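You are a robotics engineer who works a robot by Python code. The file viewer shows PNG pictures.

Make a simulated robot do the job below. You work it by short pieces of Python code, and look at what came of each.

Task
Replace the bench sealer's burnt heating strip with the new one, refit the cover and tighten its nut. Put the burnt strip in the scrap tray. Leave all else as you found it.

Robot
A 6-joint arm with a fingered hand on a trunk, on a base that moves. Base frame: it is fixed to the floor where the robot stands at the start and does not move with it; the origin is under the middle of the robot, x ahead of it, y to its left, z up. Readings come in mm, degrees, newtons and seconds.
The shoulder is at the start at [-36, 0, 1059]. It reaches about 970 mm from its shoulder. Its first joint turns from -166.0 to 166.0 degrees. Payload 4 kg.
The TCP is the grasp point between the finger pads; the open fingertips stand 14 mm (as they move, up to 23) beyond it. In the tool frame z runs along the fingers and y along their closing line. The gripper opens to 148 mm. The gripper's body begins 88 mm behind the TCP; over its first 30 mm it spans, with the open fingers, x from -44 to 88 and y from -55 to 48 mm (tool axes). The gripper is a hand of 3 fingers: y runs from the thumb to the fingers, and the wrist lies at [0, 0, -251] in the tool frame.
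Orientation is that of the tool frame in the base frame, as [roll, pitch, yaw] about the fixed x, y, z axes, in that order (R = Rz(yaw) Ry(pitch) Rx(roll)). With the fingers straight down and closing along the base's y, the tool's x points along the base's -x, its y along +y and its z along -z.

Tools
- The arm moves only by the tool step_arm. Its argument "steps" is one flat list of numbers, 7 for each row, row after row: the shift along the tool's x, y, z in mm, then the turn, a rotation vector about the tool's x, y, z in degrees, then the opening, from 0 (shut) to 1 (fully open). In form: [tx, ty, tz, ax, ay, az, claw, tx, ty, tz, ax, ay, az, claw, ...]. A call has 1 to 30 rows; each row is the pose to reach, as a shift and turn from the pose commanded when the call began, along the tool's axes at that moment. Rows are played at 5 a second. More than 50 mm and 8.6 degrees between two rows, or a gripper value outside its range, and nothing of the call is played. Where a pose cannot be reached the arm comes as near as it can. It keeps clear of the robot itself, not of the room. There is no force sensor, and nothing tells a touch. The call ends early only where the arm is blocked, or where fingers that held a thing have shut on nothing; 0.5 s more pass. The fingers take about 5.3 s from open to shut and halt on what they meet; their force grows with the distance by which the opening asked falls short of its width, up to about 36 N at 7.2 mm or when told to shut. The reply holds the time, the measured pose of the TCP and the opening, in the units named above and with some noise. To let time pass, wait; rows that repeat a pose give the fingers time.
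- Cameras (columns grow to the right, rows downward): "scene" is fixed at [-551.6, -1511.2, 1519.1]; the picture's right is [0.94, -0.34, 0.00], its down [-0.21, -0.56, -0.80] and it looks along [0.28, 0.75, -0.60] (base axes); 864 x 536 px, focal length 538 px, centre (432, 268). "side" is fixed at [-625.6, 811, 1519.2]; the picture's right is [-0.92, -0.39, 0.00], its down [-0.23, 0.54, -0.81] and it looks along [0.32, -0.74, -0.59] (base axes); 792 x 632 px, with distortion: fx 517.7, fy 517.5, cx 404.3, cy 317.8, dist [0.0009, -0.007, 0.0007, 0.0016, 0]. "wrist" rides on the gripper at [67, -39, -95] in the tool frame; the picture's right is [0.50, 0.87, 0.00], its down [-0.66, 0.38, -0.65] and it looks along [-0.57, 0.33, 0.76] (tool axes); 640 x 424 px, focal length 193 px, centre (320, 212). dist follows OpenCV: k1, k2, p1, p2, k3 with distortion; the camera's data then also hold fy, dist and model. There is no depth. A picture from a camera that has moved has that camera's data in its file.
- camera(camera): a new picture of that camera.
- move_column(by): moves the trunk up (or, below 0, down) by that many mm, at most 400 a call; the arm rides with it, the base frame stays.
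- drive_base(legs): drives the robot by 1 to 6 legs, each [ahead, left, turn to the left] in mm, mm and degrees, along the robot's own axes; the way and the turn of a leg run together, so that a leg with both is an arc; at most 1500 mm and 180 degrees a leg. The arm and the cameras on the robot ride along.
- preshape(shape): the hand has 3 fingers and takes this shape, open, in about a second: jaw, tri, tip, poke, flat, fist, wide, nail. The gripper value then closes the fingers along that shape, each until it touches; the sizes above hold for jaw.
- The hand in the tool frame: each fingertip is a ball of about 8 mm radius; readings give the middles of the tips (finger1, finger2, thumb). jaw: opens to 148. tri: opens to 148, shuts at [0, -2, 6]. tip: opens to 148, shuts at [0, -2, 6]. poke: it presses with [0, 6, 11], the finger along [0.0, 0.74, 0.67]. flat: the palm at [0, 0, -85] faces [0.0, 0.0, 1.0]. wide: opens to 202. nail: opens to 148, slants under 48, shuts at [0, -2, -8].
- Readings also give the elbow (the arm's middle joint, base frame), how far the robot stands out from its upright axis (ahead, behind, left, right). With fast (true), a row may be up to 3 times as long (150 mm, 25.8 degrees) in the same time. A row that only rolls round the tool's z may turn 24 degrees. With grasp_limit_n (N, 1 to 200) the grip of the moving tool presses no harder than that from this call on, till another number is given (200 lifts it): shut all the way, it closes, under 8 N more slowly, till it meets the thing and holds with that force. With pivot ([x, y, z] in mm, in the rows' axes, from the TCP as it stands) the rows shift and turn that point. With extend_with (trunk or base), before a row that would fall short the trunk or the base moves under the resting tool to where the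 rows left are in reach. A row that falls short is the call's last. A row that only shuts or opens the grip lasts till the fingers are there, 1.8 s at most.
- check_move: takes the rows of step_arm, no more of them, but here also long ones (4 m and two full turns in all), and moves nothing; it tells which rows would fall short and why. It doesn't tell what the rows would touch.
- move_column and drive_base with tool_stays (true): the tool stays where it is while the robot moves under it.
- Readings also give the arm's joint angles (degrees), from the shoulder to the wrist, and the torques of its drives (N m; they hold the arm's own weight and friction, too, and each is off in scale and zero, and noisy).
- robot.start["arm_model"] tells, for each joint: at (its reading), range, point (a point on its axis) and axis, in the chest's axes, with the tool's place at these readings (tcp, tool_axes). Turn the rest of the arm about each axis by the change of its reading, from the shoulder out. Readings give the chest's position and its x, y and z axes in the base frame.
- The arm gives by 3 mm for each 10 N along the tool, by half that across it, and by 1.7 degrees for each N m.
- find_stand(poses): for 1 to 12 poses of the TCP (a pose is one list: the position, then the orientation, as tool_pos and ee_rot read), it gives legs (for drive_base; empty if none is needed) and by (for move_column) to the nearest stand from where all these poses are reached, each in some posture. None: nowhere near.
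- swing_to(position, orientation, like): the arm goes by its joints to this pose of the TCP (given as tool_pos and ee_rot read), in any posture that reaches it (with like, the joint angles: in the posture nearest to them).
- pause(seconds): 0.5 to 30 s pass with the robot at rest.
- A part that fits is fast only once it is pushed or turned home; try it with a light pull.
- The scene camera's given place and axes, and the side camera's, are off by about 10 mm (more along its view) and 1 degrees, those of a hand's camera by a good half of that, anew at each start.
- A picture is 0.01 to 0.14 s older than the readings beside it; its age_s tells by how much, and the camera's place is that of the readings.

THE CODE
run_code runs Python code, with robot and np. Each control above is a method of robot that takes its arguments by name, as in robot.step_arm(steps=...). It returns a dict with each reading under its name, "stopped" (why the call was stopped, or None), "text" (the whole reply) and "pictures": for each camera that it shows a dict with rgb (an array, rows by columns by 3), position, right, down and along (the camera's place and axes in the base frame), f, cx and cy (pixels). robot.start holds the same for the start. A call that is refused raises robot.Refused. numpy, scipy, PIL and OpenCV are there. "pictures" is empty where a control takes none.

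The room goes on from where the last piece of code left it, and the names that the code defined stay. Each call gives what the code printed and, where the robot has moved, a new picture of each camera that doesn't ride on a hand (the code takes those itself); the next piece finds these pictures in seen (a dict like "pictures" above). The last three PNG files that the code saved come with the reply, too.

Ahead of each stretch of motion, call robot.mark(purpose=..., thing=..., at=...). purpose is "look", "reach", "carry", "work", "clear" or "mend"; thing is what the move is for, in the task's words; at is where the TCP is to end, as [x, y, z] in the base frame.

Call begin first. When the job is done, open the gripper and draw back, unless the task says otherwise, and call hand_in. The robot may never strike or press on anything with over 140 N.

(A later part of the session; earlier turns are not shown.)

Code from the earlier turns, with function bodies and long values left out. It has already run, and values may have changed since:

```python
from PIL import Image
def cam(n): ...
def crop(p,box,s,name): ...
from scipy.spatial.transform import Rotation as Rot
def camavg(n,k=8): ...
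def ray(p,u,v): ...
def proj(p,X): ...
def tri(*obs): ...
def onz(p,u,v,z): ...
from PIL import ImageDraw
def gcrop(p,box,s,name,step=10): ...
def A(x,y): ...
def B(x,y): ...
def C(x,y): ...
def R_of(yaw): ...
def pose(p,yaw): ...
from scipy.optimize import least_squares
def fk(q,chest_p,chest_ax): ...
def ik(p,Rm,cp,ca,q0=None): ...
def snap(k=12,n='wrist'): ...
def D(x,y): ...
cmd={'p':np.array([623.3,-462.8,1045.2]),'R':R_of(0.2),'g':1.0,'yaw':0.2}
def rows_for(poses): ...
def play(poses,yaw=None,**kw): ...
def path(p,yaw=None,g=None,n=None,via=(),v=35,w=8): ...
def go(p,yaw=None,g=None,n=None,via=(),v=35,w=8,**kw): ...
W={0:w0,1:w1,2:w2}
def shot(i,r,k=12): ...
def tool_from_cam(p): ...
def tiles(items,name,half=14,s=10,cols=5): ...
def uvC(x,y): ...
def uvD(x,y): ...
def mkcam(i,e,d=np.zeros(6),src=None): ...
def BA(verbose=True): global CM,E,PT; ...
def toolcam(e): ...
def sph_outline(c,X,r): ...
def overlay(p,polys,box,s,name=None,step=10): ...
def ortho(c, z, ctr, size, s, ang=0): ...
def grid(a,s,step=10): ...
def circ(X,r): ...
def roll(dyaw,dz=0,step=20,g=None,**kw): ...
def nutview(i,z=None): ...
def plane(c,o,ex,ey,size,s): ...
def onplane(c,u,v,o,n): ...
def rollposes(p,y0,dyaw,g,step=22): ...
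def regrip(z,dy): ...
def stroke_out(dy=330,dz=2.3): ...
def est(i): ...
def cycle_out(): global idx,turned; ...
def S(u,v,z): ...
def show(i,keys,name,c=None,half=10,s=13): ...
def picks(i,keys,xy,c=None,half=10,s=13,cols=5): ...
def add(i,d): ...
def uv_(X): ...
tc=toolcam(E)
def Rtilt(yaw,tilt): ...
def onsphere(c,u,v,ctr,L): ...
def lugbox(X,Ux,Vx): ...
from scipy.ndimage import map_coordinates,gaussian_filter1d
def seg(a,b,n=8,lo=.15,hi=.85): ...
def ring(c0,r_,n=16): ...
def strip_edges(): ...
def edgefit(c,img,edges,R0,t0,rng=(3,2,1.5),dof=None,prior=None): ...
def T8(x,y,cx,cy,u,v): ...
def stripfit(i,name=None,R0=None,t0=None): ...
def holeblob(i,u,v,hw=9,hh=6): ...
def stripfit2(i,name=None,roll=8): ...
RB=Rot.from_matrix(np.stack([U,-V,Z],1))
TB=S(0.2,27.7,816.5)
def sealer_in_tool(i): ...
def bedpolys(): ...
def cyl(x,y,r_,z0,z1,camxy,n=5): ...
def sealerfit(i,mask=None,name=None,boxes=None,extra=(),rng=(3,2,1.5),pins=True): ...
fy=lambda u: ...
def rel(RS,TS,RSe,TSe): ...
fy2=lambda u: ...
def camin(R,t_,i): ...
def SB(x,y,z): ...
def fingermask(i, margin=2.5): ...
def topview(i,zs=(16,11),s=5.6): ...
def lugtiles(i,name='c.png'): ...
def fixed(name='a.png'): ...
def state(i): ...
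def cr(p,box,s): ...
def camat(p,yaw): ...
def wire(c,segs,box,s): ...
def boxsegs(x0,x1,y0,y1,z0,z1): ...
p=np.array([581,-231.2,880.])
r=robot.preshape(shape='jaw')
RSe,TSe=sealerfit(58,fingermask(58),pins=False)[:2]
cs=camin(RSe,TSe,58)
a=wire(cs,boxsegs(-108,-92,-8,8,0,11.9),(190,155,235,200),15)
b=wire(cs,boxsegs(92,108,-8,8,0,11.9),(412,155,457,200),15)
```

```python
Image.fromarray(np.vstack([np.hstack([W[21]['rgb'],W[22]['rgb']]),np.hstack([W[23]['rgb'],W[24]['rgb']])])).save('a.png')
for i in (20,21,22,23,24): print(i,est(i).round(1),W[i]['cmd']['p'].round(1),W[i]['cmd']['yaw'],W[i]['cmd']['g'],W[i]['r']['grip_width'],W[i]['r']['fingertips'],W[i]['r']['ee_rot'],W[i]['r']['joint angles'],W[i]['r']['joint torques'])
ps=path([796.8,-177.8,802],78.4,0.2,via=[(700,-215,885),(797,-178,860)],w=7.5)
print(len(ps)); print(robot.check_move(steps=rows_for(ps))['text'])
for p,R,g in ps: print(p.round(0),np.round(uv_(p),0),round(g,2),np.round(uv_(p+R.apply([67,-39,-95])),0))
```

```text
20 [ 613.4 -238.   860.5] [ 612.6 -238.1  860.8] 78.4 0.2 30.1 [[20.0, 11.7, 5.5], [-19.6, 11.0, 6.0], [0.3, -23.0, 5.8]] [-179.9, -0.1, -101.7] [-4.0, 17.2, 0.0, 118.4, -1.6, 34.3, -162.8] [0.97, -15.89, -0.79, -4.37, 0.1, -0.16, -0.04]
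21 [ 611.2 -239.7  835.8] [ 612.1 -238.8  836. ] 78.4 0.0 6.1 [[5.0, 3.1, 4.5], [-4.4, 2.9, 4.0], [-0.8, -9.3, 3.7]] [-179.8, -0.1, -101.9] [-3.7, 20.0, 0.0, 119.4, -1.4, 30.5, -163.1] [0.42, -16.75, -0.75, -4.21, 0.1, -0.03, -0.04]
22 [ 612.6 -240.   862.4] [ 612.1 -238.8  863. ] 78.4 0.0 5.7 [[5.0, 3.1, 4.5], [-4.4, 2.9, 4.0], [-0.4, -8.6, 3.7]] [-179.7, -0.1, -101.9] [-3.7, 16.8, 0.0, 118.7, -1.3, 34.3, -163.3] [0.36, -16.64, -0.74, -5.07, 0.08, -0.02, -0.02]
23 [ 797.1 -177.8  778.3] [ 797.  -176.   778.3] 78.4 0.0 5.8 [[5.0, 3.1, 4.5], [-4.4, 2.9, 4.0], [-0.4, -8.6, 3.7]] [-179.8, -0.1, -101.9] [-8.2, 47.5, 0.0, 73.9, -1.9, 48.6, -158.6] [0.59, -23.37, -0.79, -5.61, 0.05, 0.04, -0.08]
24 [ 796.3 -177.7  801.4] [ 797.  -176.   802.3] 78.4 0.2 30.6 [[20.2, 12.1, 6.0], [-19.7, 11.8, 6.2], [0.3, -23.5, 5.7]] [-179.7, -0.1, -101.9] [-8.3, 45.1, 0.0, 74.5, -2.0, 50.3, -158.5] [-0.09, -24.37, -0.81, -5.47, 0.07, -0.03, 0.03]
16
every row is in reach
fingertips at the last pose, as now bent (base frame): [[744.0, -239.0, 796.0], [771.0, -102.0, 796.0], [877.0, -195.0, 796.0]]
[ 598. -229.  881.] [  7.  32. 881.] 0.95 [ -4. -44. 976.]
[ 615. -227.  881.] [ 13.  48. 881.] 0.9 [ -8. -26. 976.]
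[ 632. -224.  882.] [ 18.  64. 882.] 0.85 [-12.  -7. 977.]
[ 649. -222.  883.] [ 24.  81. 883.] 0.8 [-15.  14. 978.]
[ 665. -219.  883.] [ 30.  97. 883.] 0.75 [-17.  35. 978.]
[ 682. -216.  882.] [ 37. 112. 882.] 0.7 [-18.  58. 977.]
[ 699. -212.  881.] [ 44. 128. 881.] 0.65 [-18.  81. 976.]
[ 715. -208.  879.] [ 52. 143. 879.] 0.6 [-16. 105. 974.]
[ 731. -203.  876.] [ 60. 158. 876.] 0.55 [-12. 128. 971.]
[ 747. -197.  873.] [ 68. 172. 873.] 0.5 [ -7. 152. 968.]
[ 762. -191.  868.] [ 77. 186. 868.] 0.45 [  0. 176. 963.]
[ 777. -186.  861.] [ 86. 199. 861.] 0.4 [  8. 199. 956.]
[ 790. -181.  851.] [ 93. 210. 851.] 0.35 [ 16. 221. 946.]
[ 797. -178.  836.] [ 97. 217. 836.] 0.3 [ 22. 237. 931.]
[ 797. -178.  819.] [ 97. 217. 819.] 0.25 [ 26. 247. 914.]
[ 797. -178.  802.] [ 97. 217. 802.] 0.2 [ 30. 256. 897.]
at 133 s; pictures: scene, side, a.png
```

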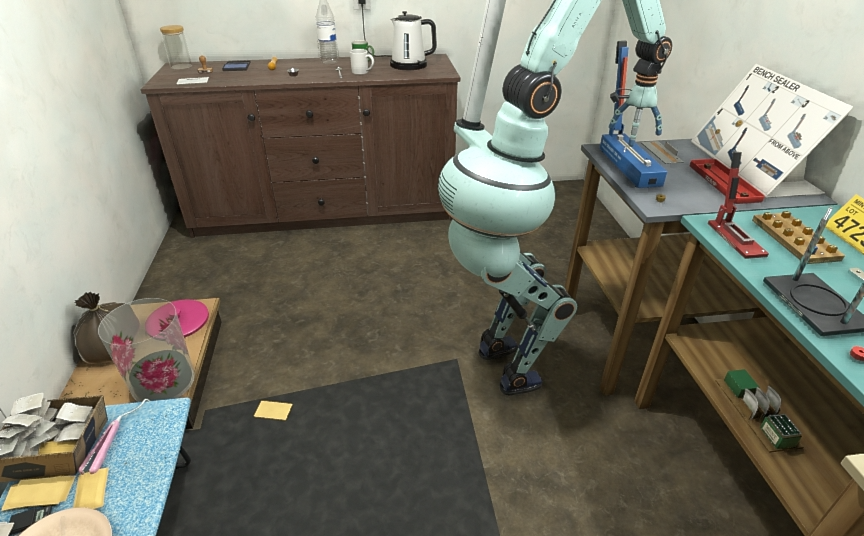

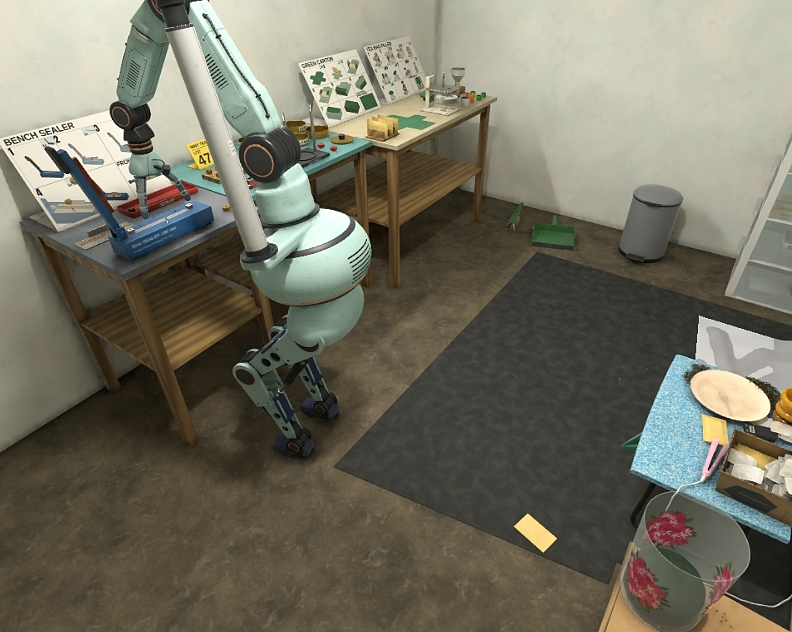

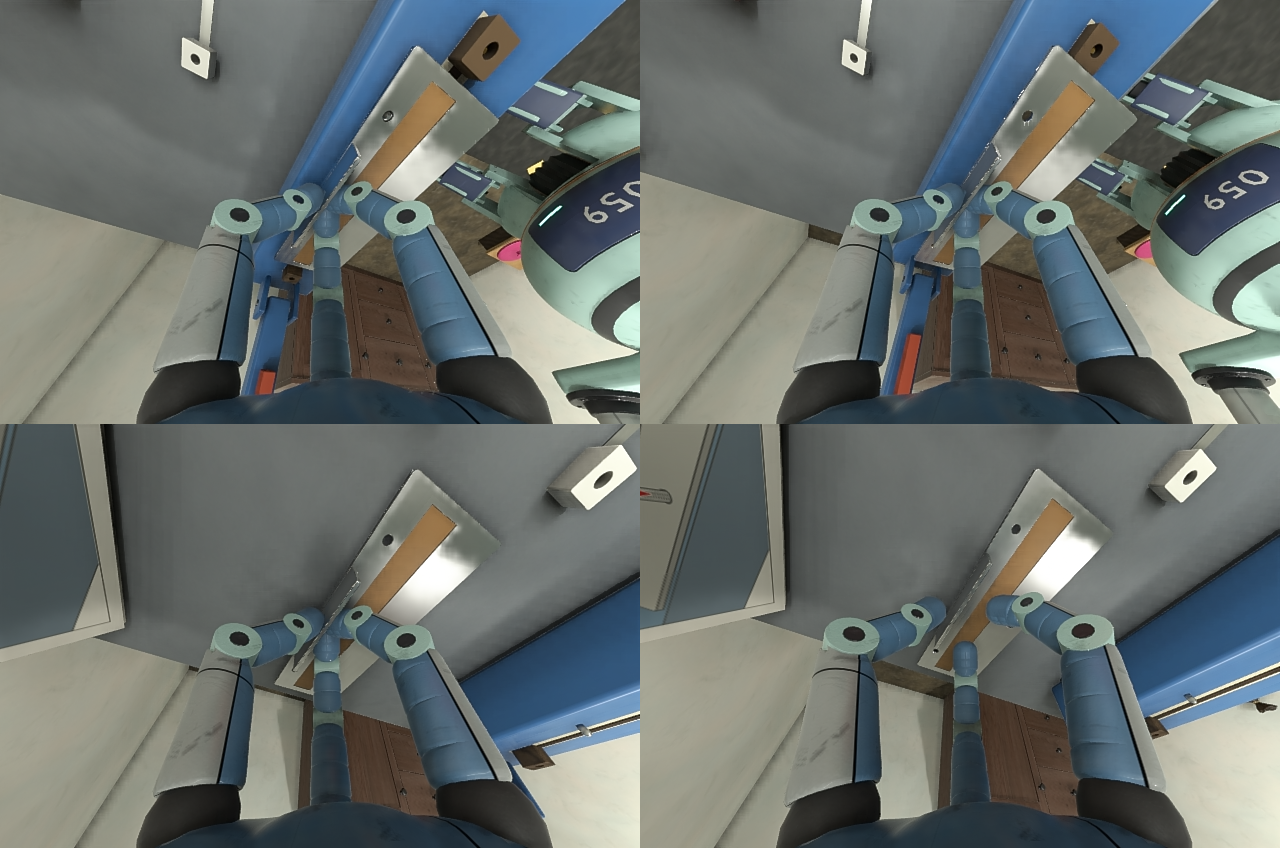

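```python
robot.mark(purpose='reach',thing='cover',at=[797.0,-177.8,778.0])
ps=path([796.3,-177.8,802],78.4,0.2,via=[(700,-215,885),(797,-178,860)],n=19)
r=play(ps,yaw=78.4)
shot(59,r); print(est(59),est(24))
Image.fromarray(np.hstack([np.array(overlay(W[i],[],(260,30,490,270),3)) for i in (24,59)])).save('a.png')
```

```text
t 137.4 stopped None pos [797.2, -177.4, 801.3] err [ 0.9  0.4 -0.7] rerr [ 0.04  0.2  -0.  ] grip 31.2
  q [-8.3, 45.2, 0.0, 74.1, -1.8, 50.9, -159.0] tau [0.13, -24.65, -0.99, -5.58, 0.08, -0.17, 0.01] tips [[15.1, 9.0, 4.0], [-15.2, 9.2, 3.6], [-0.3, -18.7, 4.0]]
[ 796.36663159 -177.69432123  801.79485021] [ 796.27269214 -177.72271617  801.36534937]
at 137 s; pictures: scene, side, a.png
```

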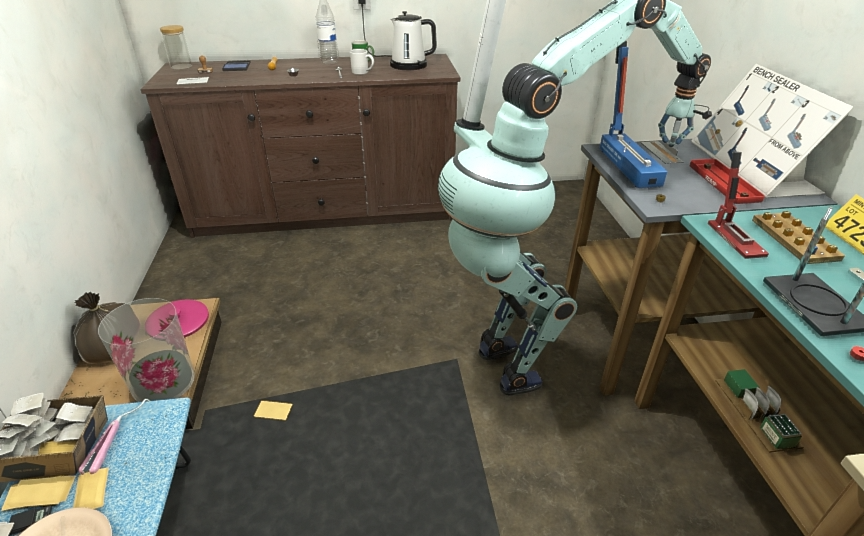

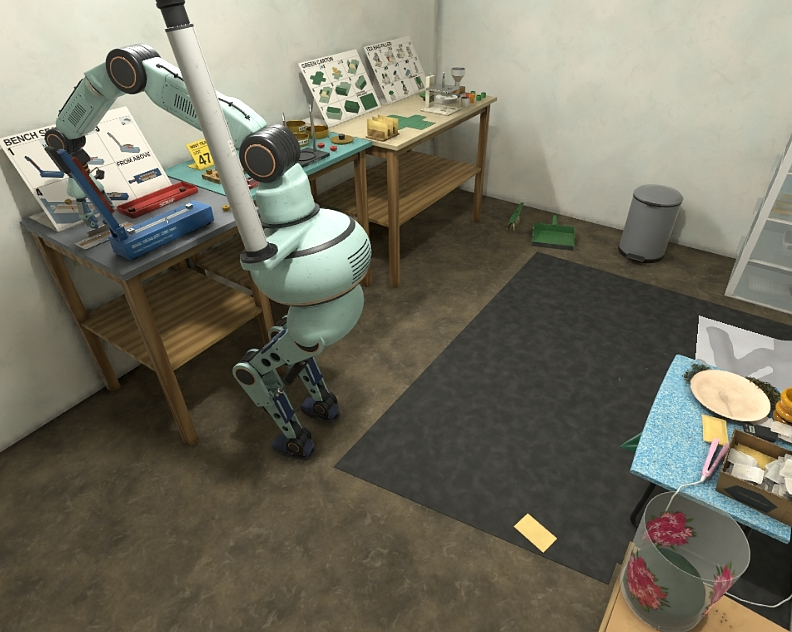

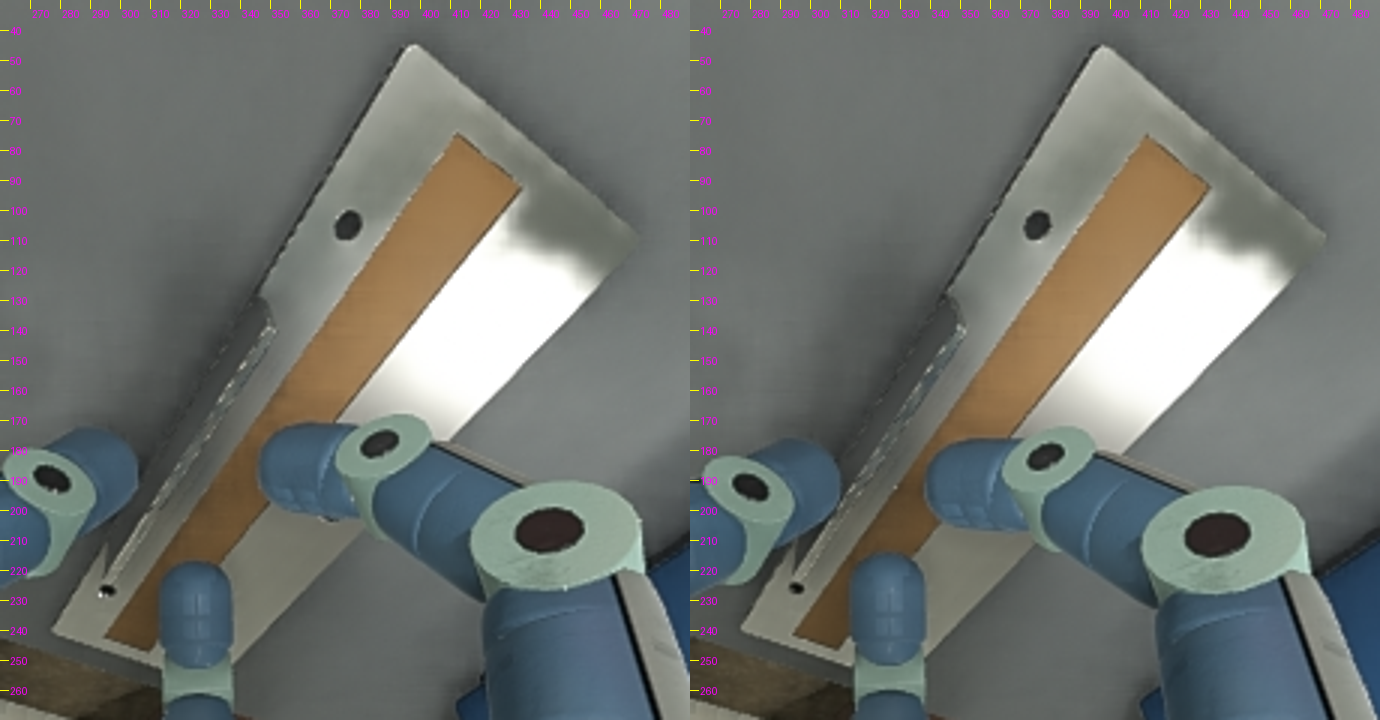

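```python
p=np.array([796.9,-177.8,778.2]); R=cmd['R']
r=play([(np.array([796.7,-177.8,789.]),R,0.2),(p,R,0.2),(p,R,0.0)])
shot(60,r); print(est(60),est(23))
Image.fromarray(np.hstack([np.array(overlay(W[i],[],(265,30,505,280),3)) for i in (23,60)])).save('a.png')
```

```text
t 140.3 stopped None pos [797.2, -177.2, 777.3] err [ 0.3  0.6 -0.9] rerr [ 0.04  0.2  -0.1 ] grip 8.3
  q [-8.1, 47.8, 0.0, 73.5, -1.7, 49.0, -159.0] tau [0.29, -24.49, -0.77, -5.76, 0.19, -0.04, -0.03] tips [[5.6, 0.4, 4.8], [-4.0, 0.9, 4.5], [0.2, -10.9, 4.2]]
[ 797.22296791 -177.80979955  777.05747614] [ 797.09238284 -177.83230843  778.33462483]
at 140 s; pictures: scene, side, a.png
```

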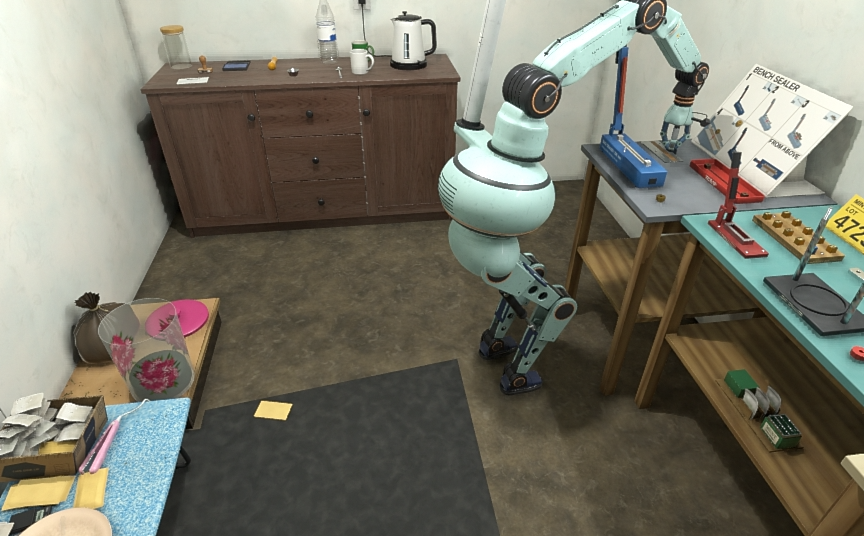

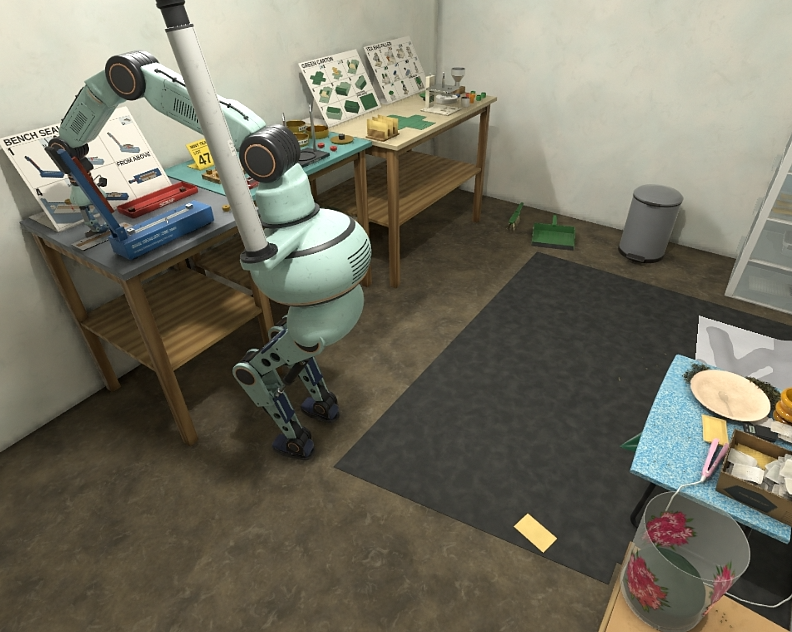

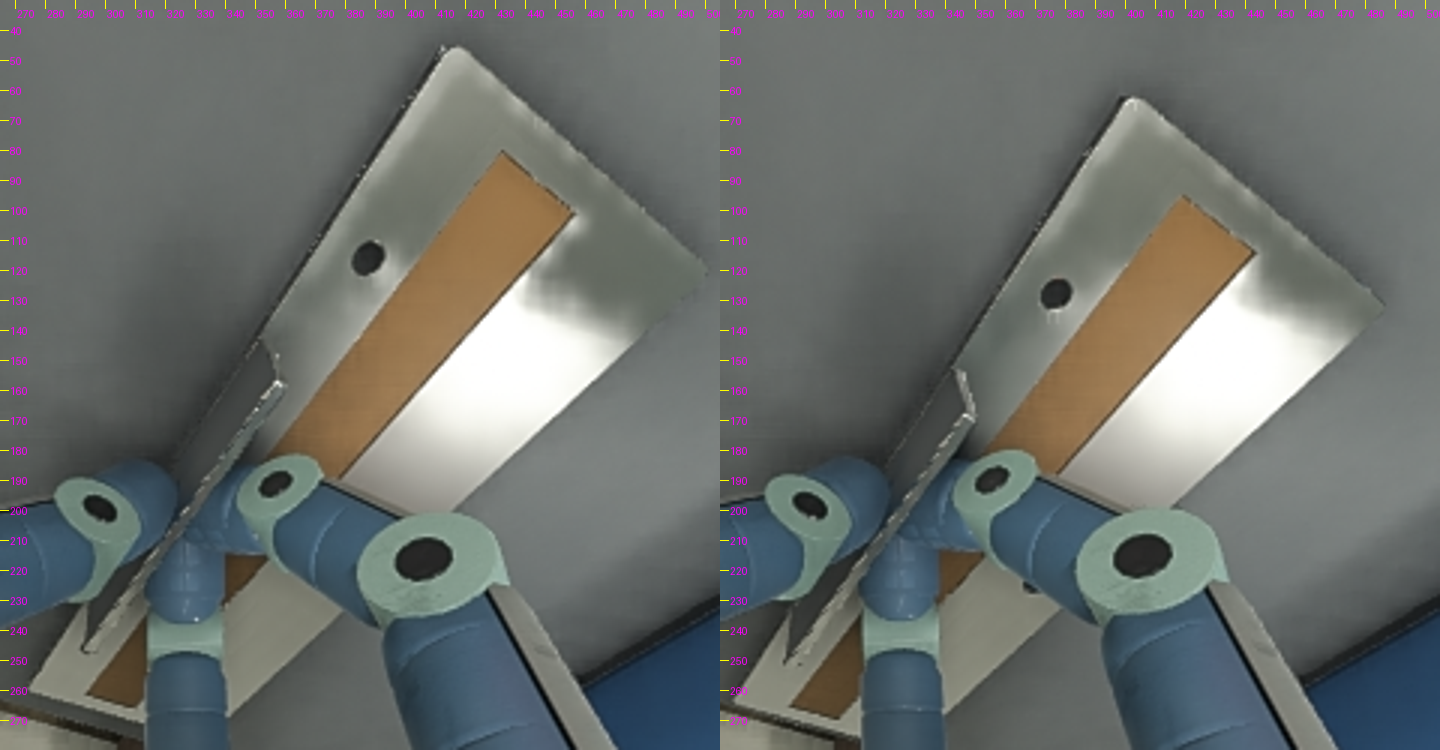

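```python
CF={k:RB.inv().apply(PT[k]-TB) for k in PT}
for k in CF: print(k,CF[k].round(1))
def pnp(pts,px,R0,t0):
    P=np.array(pts,float); px=np.array(px,float)
    s=least_squares(lambda x:(proj(tc,(Rot.from_rotvec(np.radians(x[3:]))*R0).apply(P)+t0+x[:3])-px).ravel(),np.zeros(6))
    return Rot.from_rotvec(np.radians(s.x[3:]))*R0,t0+s.x[:3],s.fun.round(1)
R0,t0=sealer_in_tool(21)
def pp(x,y,off=0): return (265+(x-off)/3,30+y/3)
keys=['pinR','tapeFR','tapeBR','tapeFL','covFR','covBR']
for i,px in [(23,[pp(368,258),pp(575,213),pp(502,151),pp(143,706),pp(712,272),pp(456,43)]),(60,[pp(1056,293,720),pp(1256,253,720),pp(1185,195,720),pp(839,719,720),pp(1387,305,720),pp(1134,94,720)])]:
    Rc,tcv,res=pnp([CF[k] for k in keys],px,R0,t0)
    print(i,(R0.inv()*Rc).as_rotvec(degrees=True).round(2),'tcp in cover',(-Rc.inv().apply(tcv)).round(1),res)
fixed('b.png')
```

```text
newR [-222.8 -136.6  -45. ]
newL [ -22.5 -127.9  -45. ]
endR [-100.2    0.    11.5]
pinR [-60.2 -16.9   2.8]
pinL [ 60.3 -17.    2.9]
covFR [-87.7  38.5   3.5]
covBR [-87.7 -25.7   3.3]
covFL [87.6 37.7  3.8]
nut [ 0.1 27.3 18.6]
tapeFR [-82.1   9.1   3.1]
tapeBR [-82.2  -8.9   3. ]
tapeFL [82.4  9.   2.8]
tabRb [-39.5 -25.8  21.5]
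tabRf [-39.5 -23.3  21.4]
tabLb [ 39.5 -25.6  21.3]
tabLf [ 39.7 -23.   21. ]
endL [100.3   0.   11.4]
stud [ 0.1 27.3 16. ]
spinL [100.1  -0.    7.5]
spinR [-100.2   -0.     7.5]
cpinR [-60.2 -16.9   5.5]
cpinL [ 60.2 -16.9   5.5]
23 [-0.7   0.29  1.23] tcp in cover [ -1.  -22.1  18.4] [ 0.6 -0.1  0.6 -0.   0.3  0.2 -1.1 -0.1  0.  -0.9 -0.9  0.7]
60 [-2.26  0.27  0.58] tcp in cover [ -8.2 -19.5  15.7] [ 0.2  0.3  0.1 -0.2 -0.3 -0.2  0.  -0.  -0.1  0.2 -0.  -0.1]
at 140 s; pictures: b.png
```

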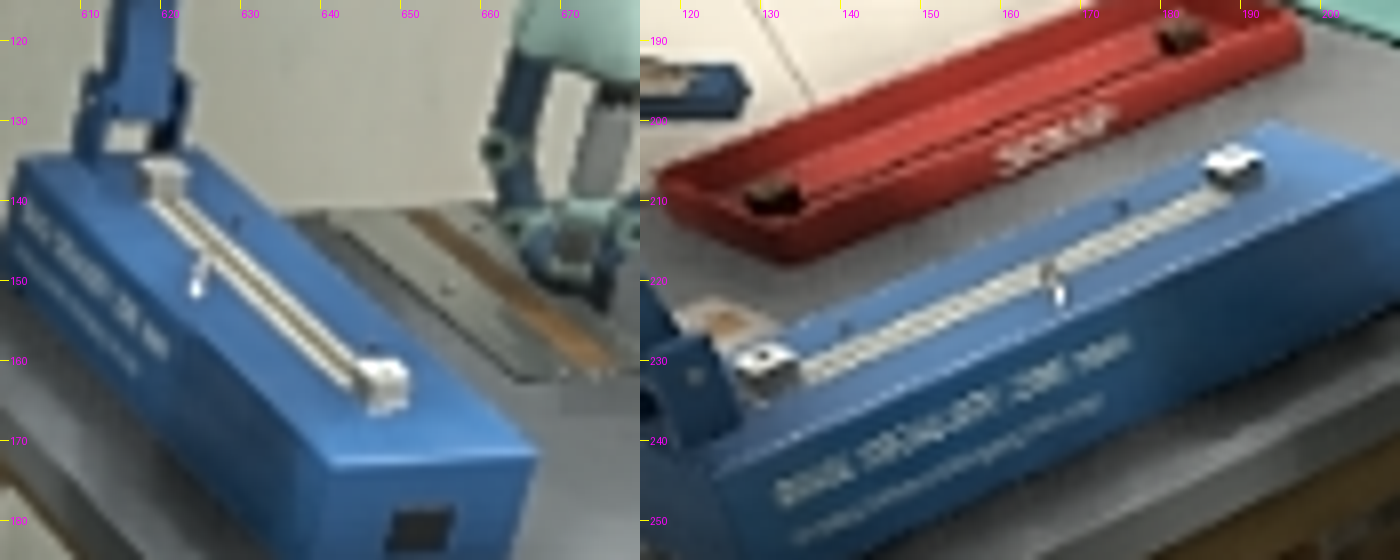

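```python
tgt=SB(-8.2,-20,45)
robot.mark(purpose='carry',thing='cover',at=SB(-8.2,-20,16).round(1).tolist())
p0=cmd['p'].copy()
ps=[(p0+[0,0,8],cmd['R'],0.0)]
cmd_save=dict(cmd); cmd['p']=p0+[0,0,8]
ps+=path(tgt,via=[(793,-182,835),S(-6,140,872)],v=24)
cmd.update(cmd_save)
for p,R,g in ps: print(np.round(uv_(p),0),end=' ')
r=play(ps)
shot(61,r); print(est(61),tgt)
overlay(W[61],[],(230,10,530,290),4,'a.png')
```

```text
[ 97. 217. 786.] [ 95. 216. 809.] [ 86. 209. 829.] [ 70. 197. 841.] [ 53. 184. 850.] [ 36. 171. 856.] [ 19. 156. 862.] [  6. 137. 866.] [ -4. 116. 868.] [ -7.  94. 867.] [ -8.  71. 864.] [ -8.  48. 862.] t 143.2 stopped None pos [611.0, -247.5, 861.6] err [ 1.1 -0.7  0.1] rerr [-0.  -0.  -0.1] grip 8.4
  q [-2.6, 16.7, 0.0, 118.9, -0.8, 34.3, -164.9] tau [-0.01, -15.98, -0.67, -4.83, 0.16, -0.06, -0.01] tips [[4.4, 2.7, 3.1], [-4.0, 0.9, 4.5], [0.1, -11.1, 2.5]]
[ 611.39922481 -247.36550503  862.01892057] [ 609.90902311 -246.80090152  861.5       ]
at 143 s; pictures: scene, side, a.png
```

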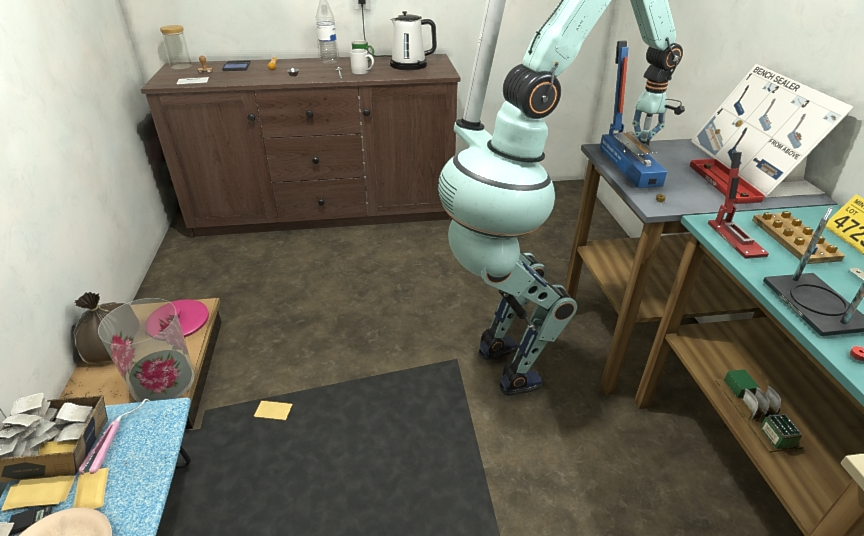

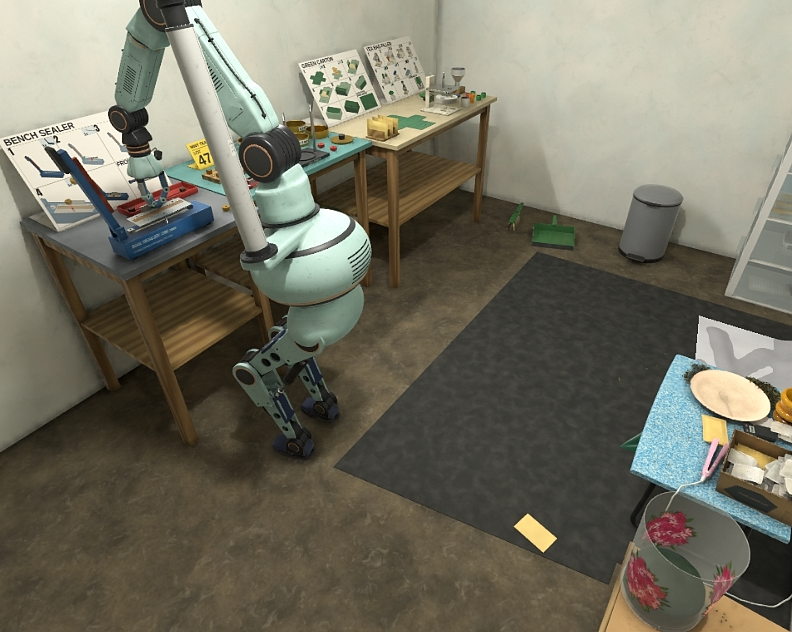

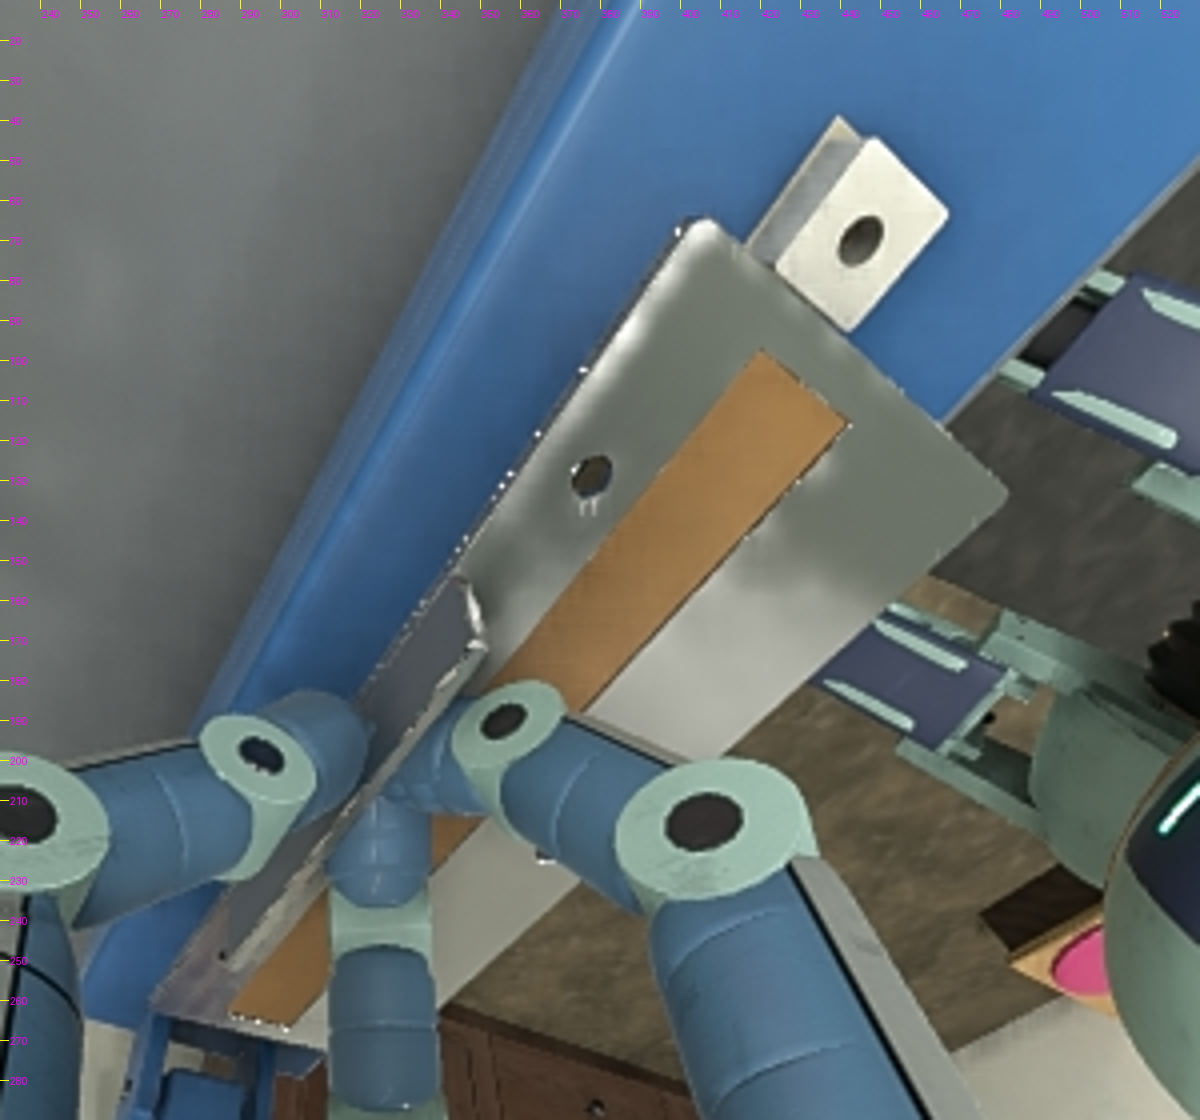

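```python
def circ(x,y,z,r_,n=16): return [(np.array([x+r_*np.cos(a),y+r_*np.sin(a),z]),np.array([-np.sin(a),np.cos(a),0])) for a in np.linspace(0,2*np.pi,n,endpoint=False)]
def coveredges():
    e=seg((-82.3,9,3),(82.3,9,3),60,.01,.99)+seg((-82.3,-9,3),(-30,-9,3),24,.03,1)+seg((66,-9,3),(82.3,-9,3),8,0,.9)+seg((-82.3,-9,3),(-82.3,9,3),14)+seg((82.3,-9,3),(82.3,9,3),8)
    e+=circ(-60.2,-16.9,3,2.7)+seg((-87.5,38.2,3),(87.5,38.2,3),50,.03,.97)+seg((-87.5,-25.7,3),(-87.5,38.2,3),24,.08,.92)
    return e
def coverfit(i,R0,t0,rng=(4,3,2,1.5)):
    m=fingermask(i); e=[q for q in coveredges() if m(*proj(tc,R0.apply(q[0])+t0))]
    img=W[i].get('img',W[i]['rgb'].astype(float))
    R,t_,rms=edgefit(tc,img,e,R0,t0,rng=rng); print(i,'cover rms',round(rms,2),len(e)); return R,t_
def covpolys():
    return [np.array([(-82.3,9,3),(82.3,9,3),(82.3,-9,3),(-82.3,-9,3),(-82.3,9,3)]),np.array([(-87.5,38.2,3),(87.5,38.2,3),(87.5,-25.7,3),(-87.5,-25.7,3),(-87.5,38.2,3)])]+[np.array([q[0] for q in circ(x,y,3,r_)*2][:17]) for x,y,r_ in[(-60.2,-16.9,2.7),(60.2,-16.9,2.7),(0,27.4,3.8)]]
def p4(x,y): return (230+x/4,10+y/4)
Rc61,t61,res=pnp([CF[k] for k in keys],[p4(592,477),p4(851,425),p4(762,350),p4(290,1025),p4(1012,490),p4(706,214)],R0,t0); print(res)
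Rc61,t61=coverfit(61,Rc61,t61)
Rc20,t20=coverfit(20,*sealer_in_tool(20))
def incover(i,Rc_,t_):
    tR=tool_from_cam(W[i])[1]; p=est(i)
    Rs=RB.inv()*tR*Rc_; ts=RB.inv().apply(p+tR.apply(t_)-TB)
    print(i,'cover in sealer: rot',Rs.as_rotvec(degrees=True).round(2),'t',ts.round(2),'holes',[(Rs.apply(h)+ts-h).round(2) for h in np.array([(-60.2,-16.9,0),(60.2,-16.9,0),(0,27.4,0)])])
    return Rs,ts
incover(20,Rc20,t20); incover(61,Rc61,t61)
Image.fromarray(np.hstack([np.array(overlay(W[i],[proj(tc,R_.apply(q)+t_) for q in covpolys()],(260,10,490,280),3)) for i,R_,t_ in ((20,Rc20,t20),(61,Rc61,t61))])).save('a.png')
```

```text
[-0.   0.3  0.3 -0.3  0.4 -0.4  0.1 -0.  -0.3  0.4 -0.3  0.1]
61 cover rms 0.54 140
20 cover rms 0.39 154
20 cover in sealer: rot [-1.09 -0.15 -0.08] t [ 0.38 -2.22  4.87] holes [array([ 0.36, -2.14,  5.04]), array([ 0.36, -2.29,  5.35]), array([ 0.42, -2.22,  4.35])]
61 cover in sealer: rot [-5.23  0.48 -0.89] t [-0.11 -5.11 31.03] holes [array([-0.36, -4.09, 33.03]), array([-0.38, -5.99, 32.11]), array([ 0.3 , -5.23, 28.53])]
at 143 s; pictures: a.png
```

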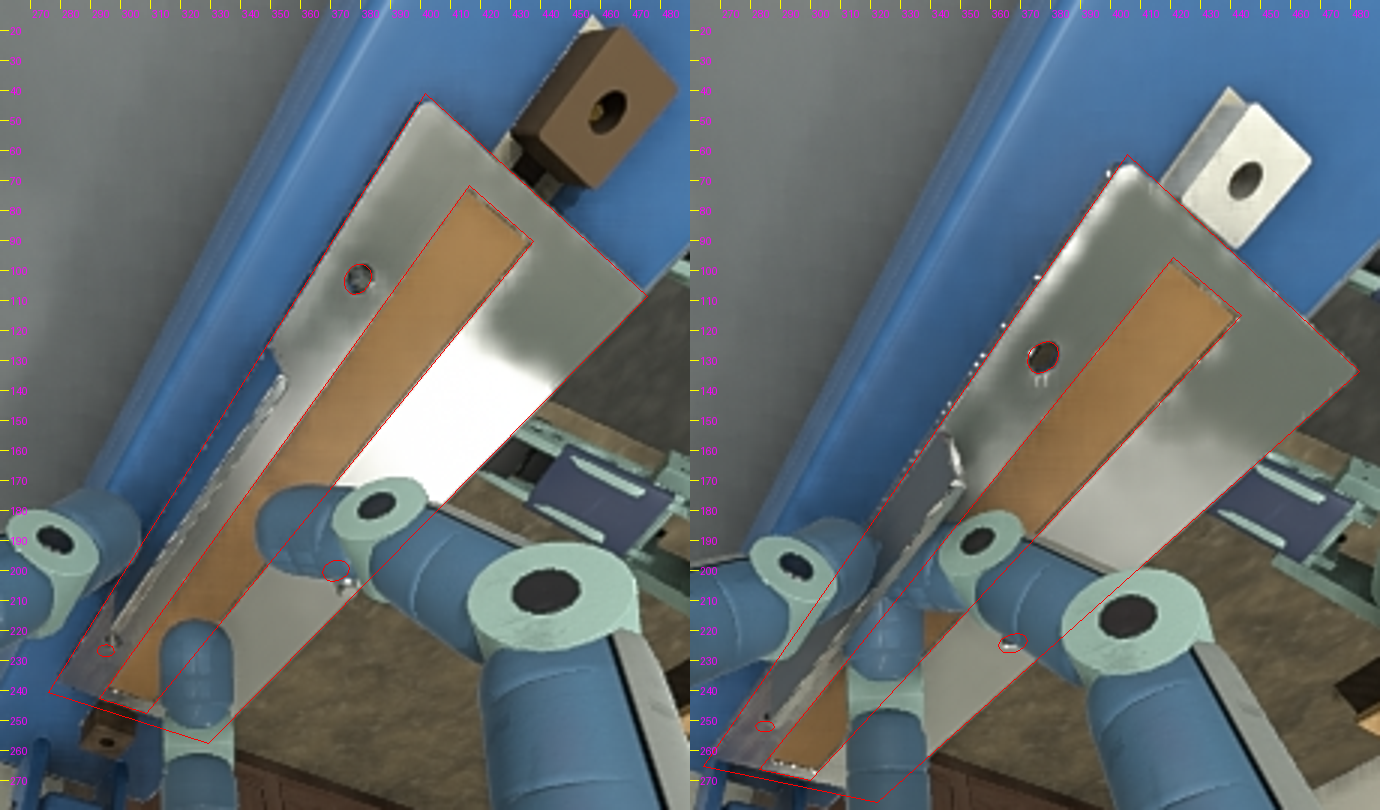

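```python
def measure(i,R,t_,edges,mode,rg):
    img=W[i]['img']; 
    if mode=='tape': im=((img[...,0]-img[...,2])/(img.sum(-1)+30)*400)[...,None]
    else: im=img
    P=np.array([a for a,b in edges]);T=np.array([b for a,b in edges])
    uv=proj(tc,R.apply(P)+t_); d=proj(tc,R.apply(P+.1*T)+t_)-uv; d/=np.linalg.norm(d,axis=1)[:,None]; nn=np.stack([-d[:,1],d[:,0]],1)
    ss=np.arange(-rg-2,rg+2.01,.1); q=uv[:,None]+ss[None,:,None]*nn[:,None]-.5
    pr=np.stack([map_coordinates(im[...,k],[q[...,1],q[...,0]],order=3,mode='nearest') for k in range(im.shape[-1])],-1)
    g=np.linalg.norm(gaussian_filter1d(pr,6,axis=1,order=1),axis=-1)*10; g[:,np.abs(ss)>rg]=0
    j=g.argmax(1); off=ss[j]; wt=np.clip(g.max(1)/15,0,1)*(np.abs(off)<rg-.05)
    m=fingermask(i); wt=wt*np.array([m(*a) for a in uv])
    return P,T,uv+off[:,None]*nn,nn,wt
def groups(M):
    return {'tF':('tape',seg((-82,M['tF'],3),(82,M['tF'],3),80,.02,.98)),
      'tB':('tape',seg((-82,M['tB'],3),(-30,M['tB'],3),24,.05,1)+seg((68,M['tB'],3),(80,M['tB'],3),8,0,1)),
      'tR':('tape',seg((M['tR'],-9,3),(M['tR'],9,3),16)),'tL':('tape',seg((M['tL'],-9,3),(M['tL'],9,3),16,.25,.75)),
      'pF':('rgb',seg((-87,M['pF'],3),(87,M['pF'],3),60,.04,.96)),'pR':('rgb',seg((M['pR'],-25,3),(M['pR'],38,3),24,.08,.92)),
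      'h':('rgb',circ(M['hx'],M['hy'],3,M['hr'],24))}
M0=dict(tF=9,tB=-9,tR=-82.3,tL=82.3,pF=38.2,pR=-87.5,hx=-60.2,hy=-16.9,hr=2.7)
def truepose(i):
    tR=tool_from_cam(W[i])[1]; return tR.inv()*RB,tR.inv().apply(TB-est(i))
def backp(i,R,t_,m):
    c=camin(R,t_,i); out=[]
    for u,v in m:
        o,d=ray(c,u,v); out.append(o+d*(3-o[2])/d[2])
    return np.array(out)
def learn(i,R,t_):
    M=dict(M0)
    for k,(mode,e) in groups(M0).items():
        P,T,m,nn,wt=measure(i,R,t_,e,mode,2.5); X=backp(i,R,t_,m)[wt>.5]
        if k=='h':
            s=least_squares(lambda x:np.hypot(X[:,0]-x[0],X[:,1]-x[1])-x[2],[-60.2,-16.9,2.7],loss='soft_l1',f_scale=.2); M['hx'],M['hy'],M['hr']=s.x
        elif len(X):
            ax=1 if k[1] in 'FB' else 0; M[k]=np.median(X[:,ax])
            if ax==1: print('   ',k,'right',np.median(X[X[:,0]<0,1]).round(2),'left',np.median(X[X[:,0]>0,1]).round(2) if (X[:,0]>0).any() else None)
    print(i,{k:round(float(v),2) for k,v in M.items()}); return M
M20=learn(20,*truepose(20))
def coverfit2(i,R,t_,M,rngs=(3,2,1.5)):
    for rg in rngs:
        D=[measure(i,R,t_,e,mode,rg) for k,(mode,e) in groups(M).items()]
        P,T,m,nn,wt=[np.concatenate([d[j] for d in D]) for j in range(5)]
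        s=least_squares(lambda x:wt*np.sum((proj(tc,(Rot.from_rotvec(np.radians(x[3:]))*R).apply(P)+t_+x[:3])-m)*nn,1),np.zeros(6),loss='soft_l1',f_scale=.3)
        R=Rot.from_rotvec(np.radians(s.x[3:]))*R; t_=t_+s.x[:3]
    print(i,'rms',np.sqrt(np.sum(s.fun**2)/np.sum(wt**2)).round(2),'tcp in cover',(-R.inv().apply(t_)).round(2)); return R,t_
for i,(Ra,ta) in [(20,truepose(20)),(59,truepose(20)),(24,truepose(20)),(21,truepose(21)),(22,truepose(21)),(23,truepose(21)),(60,(Rc,tcv)),(61,(Rc61,t61))]:
    Rr,tr=coverfit2(i,Ra,ta,M20,(4,3,2,1.5)); incover(i,Rr,tr)
Rc61,t61=Rr,tr
```

```text
tF right 9.0 left 9.1
    tB right -8.86 left -9.34
    pF right 39.19 left 39.09
20 {'tF': 9.07, 'tB': -8.97, 'tR': -82.19, 'tL': 82.14, 'pF': 39.13, 'pR': -88.03, 'hx': -59.99, 'hy': -16.9, 'hr': 2.77}
20 rms 0.23 tcp in cover [  1.1  -21.55  44.12]
20 cover in sealer: rot [ 0.12  0.06 -0.03] t [ 0.03 -0.03 -0.03] holes [array([ 0.02, -0.  , -0.  ]), array([ 0.02, -0.06, -0.14]), array([ 0.04, -0.03,  0.03])]
59 rms 0.21 tcp in cover [ -1.27 -20.19  41.77]
59 cover in sealer: rot [0.03 0.03 0.63] t [  98.02 -168.53  -56.47] holes [array([  98.2 , -169.19,  -56.45]), array([  98.2 , -167.87,  -56.51]), array([  97.72, -168.53,  -56.45])]
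24 rms 0.17 tcp in cover [ -1.14 -20.17  41.11]
24 cover in sealer: rot [-0.01  0.12  0.68] t [  97.76 -168.49  -56.25] holes [array([  97.96, -169.2 ,  -56.12]), array([  97.96, -167.78,  -56.37]), array([  97.44, -168.49,  -56.25])]
21 rms 0.27 tcp in cover [ -0.9  -21.12  17.59]
21 cover in sealer: rot [-1.69 -0.06  0.33] t [-0.19  0.72  1.05] holes [array([-0.09,  0.38,  1.49]), array([-0.09,  1.08,  1.61]), array([-0.35,  0.71,  0.24])]
22 rms 0.25 tcp in cover [ -0.99 -21.41  17.43]
22 cover in sealer: rot [-2.84  0.05  0.64] t [-0.28 -0.73 27.46] holes [array([-0.09, -1.38, 28.36]), array([-0.09, -0.03, 28.23]), array([-0.59, -0.76, 26.1 ])]
23 rms 0.19 tcp in cover [ -0.93 -21.21  17.22]
23 cover in sealer: rot [-0.73 -0.04  0.71] t [  97.68 -168.49  -55.65] holes [array([  97.9 , -169.24,  -55.47]), array([  97.89, -167.74,  -55.39]), array([  97.34, -168.5 ,  -56.  ])]
60 rms 0.21 tcp in cover [ -8.19 -19.5   16.52]
60 cover in sealer: rot [-0.53 -0.06  0.55] t [ 105.07 -170.2   -56.14] holes [array([ 105.24, -170.77,  -56.05]), array([ 105.23, -169.62,  -55.92]), array([ 104.81, -170.2 ,  -56.39])]
61 rms 0.37 tcp in cover [ -8.47 -19.98  16.8 ]
61 cover in sealer: rot [-4.35  0.84 -0.69] t [-1.000e-02 -3.040e+00  2.713e+01] holes [array([-0.2 , -2.23, 29.27]), array([-0.22, -3.74, 27.56]), array([ 0.3 , -3.12, 25.05])]
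at 143 s; pictures: none, as the robot has not moved
```

```python
print([j['range'] for j in robot.start['arm_model']['joints']] if 'joints' in robot.start['arm_model'] else robot.start['arm_model'])
Rc61,t61=coverfit2(61,Rc61,t61,M20,(2,1.5,1.2)); incover(61,Rc61,t61)
def covpolys(M=M20):
    return [np.array([(M['tR'],M['tF'],3),(M['tL'],M['tF'],3),(M['tL'],M['tB'],3),(M['tR'],M['tB'],3),(M['tR'],M['tF'],3)]),np.array([(-88,39.1,3),(88,39.1,3),(88,-25.7,3),(-88,-25.7,3),(-88,39.1,3)])]+[np.array([q[0] for q in circ(x,y,3,r_)*2][:17]) for x,y,r_ in[(-60,-16.9,2.77),(60,-16.9,2.77),(0,27.4,3.8)]]
def lugfit(i):
    R,t_=truepose(i)
    e=seg((-108,-8,11.9),(-108,8,11.9),10)+seg((-108,8,11.9),(-92,8,11.9),10)+seg((-108,-8,11.9),(-92,-8,11.9),10)+circ(-100,0,11.9,2.8)+seg((-110,-8,0),(-92,-8,0),10)
    return R,t_,e
def covshow(i,Rc_,t_,name='a.png',box=(250,10,520,290),s=4):
    R,ts=truepose(i)
    ps=[proj(tc,Rc_.apply(q)+t_) for q in covpolys()]+[proj(tc,R.apply(np.array(q,float))+ts) for q in [[(-108,-8,11.9),(-108,8,11.9),(-92,8,11.9),(-92,-8,11.9),(-108,-8,11.9)],[(-92,-8,0),(-110,-8,0),(-110,0,0)]]]
    overlay(W[i],ps,box,s,name)
covshow(61,Rc61,t61)
def toolfor(i,Rc_,t_,z,rx=-0.8,xy=(0,0)):
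    Rd=RB*Rot.from_rotvec([np.radians(rx),0,0]); Rt=Rd*Rc_.inv(); pt=SB(*xy,z)-Rt.apply(t_)
    tR=tool_from_cam(W[i])[1]
    return pt,Rt*tR.inv()*W[i]['cmd']['R']
pt,Rt=toolfor(61,Rc61,t61,19); print(pt,est(61),cmd['p'],(Rt*cmd['R'].inv()).as_rotvec(degrees=True))
print(robot.check_move(steps=rows_for([(pt,Rt,0.0),(pt-[0,0,20],Rt,0.0)]))['text'])
```

```text
{'at': [26.79, 8.98, 0.0, 96.35, 4.95, 65.76, -118.47], 'range': [[-164.0, 164.0], [-84.0, 118.0], [0.0, 0.0], [2.0, 147.0], [-164.0, 164.0], [-115.0, 115.0], [-172.0, 172.0]], 'point': [[30.0, 0.0, -167.5], [30.0, 0.0, 0.0], [45.7, -7.9, 110.9], [115.7, -43.3, 363.9], [219.9, -95.9, 371.3], [422.2, -198.0, 309.2], [434.4, -198.0, 240.3]], 'axis': [[0.0, 0.0, -1.0], [0.4507, 0.8927, 0.0], [0.0, 0.0, 0.0], [0.4507, 0.8927, 0.0], [0.8609, -0.4347, -0.2643], [0.4694, 0.879, 0.0833], [0.1747, 0.0, -0.9846]], 'slides': [False, False, False, False, False, False, False], 'tcp': [466.0, -198.0, 62.4], 'tool_axes': [[-0.9846, 0.0, -0.1747], [0.0, 1.0, 0.0], [0.1747, 0.0, -0.9846]]}
61 rms 0.27 tcp in cover [ -8.49 -20.01  16.86]
61 cover in sealer: rot [-4.33  0.84 -0.68] t [ 0.   -3.   27.07] holes [array([-0.18, -2.21, 29.21]), array([-0.2 , -3.69, 27.49]), array([ 0.31, -3.08, 25.  ])]
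[ 609.62830613 -247.03768694  852.63859877] [ 611.39922481 -247.36550503  862.01892057] [ 609.90902311 -246.80090152  861.5       ] [1.53154895 3.29300118 0.68149897]
every row is in reach
fingertips at the last pose, as now bent (base frame): [[607.0, -252.0, 828.0], [610.0, -244.0, 828.0], [621.0, -250.0, 828.0]]
at 143 s; pictures: scene, side, a.png
```

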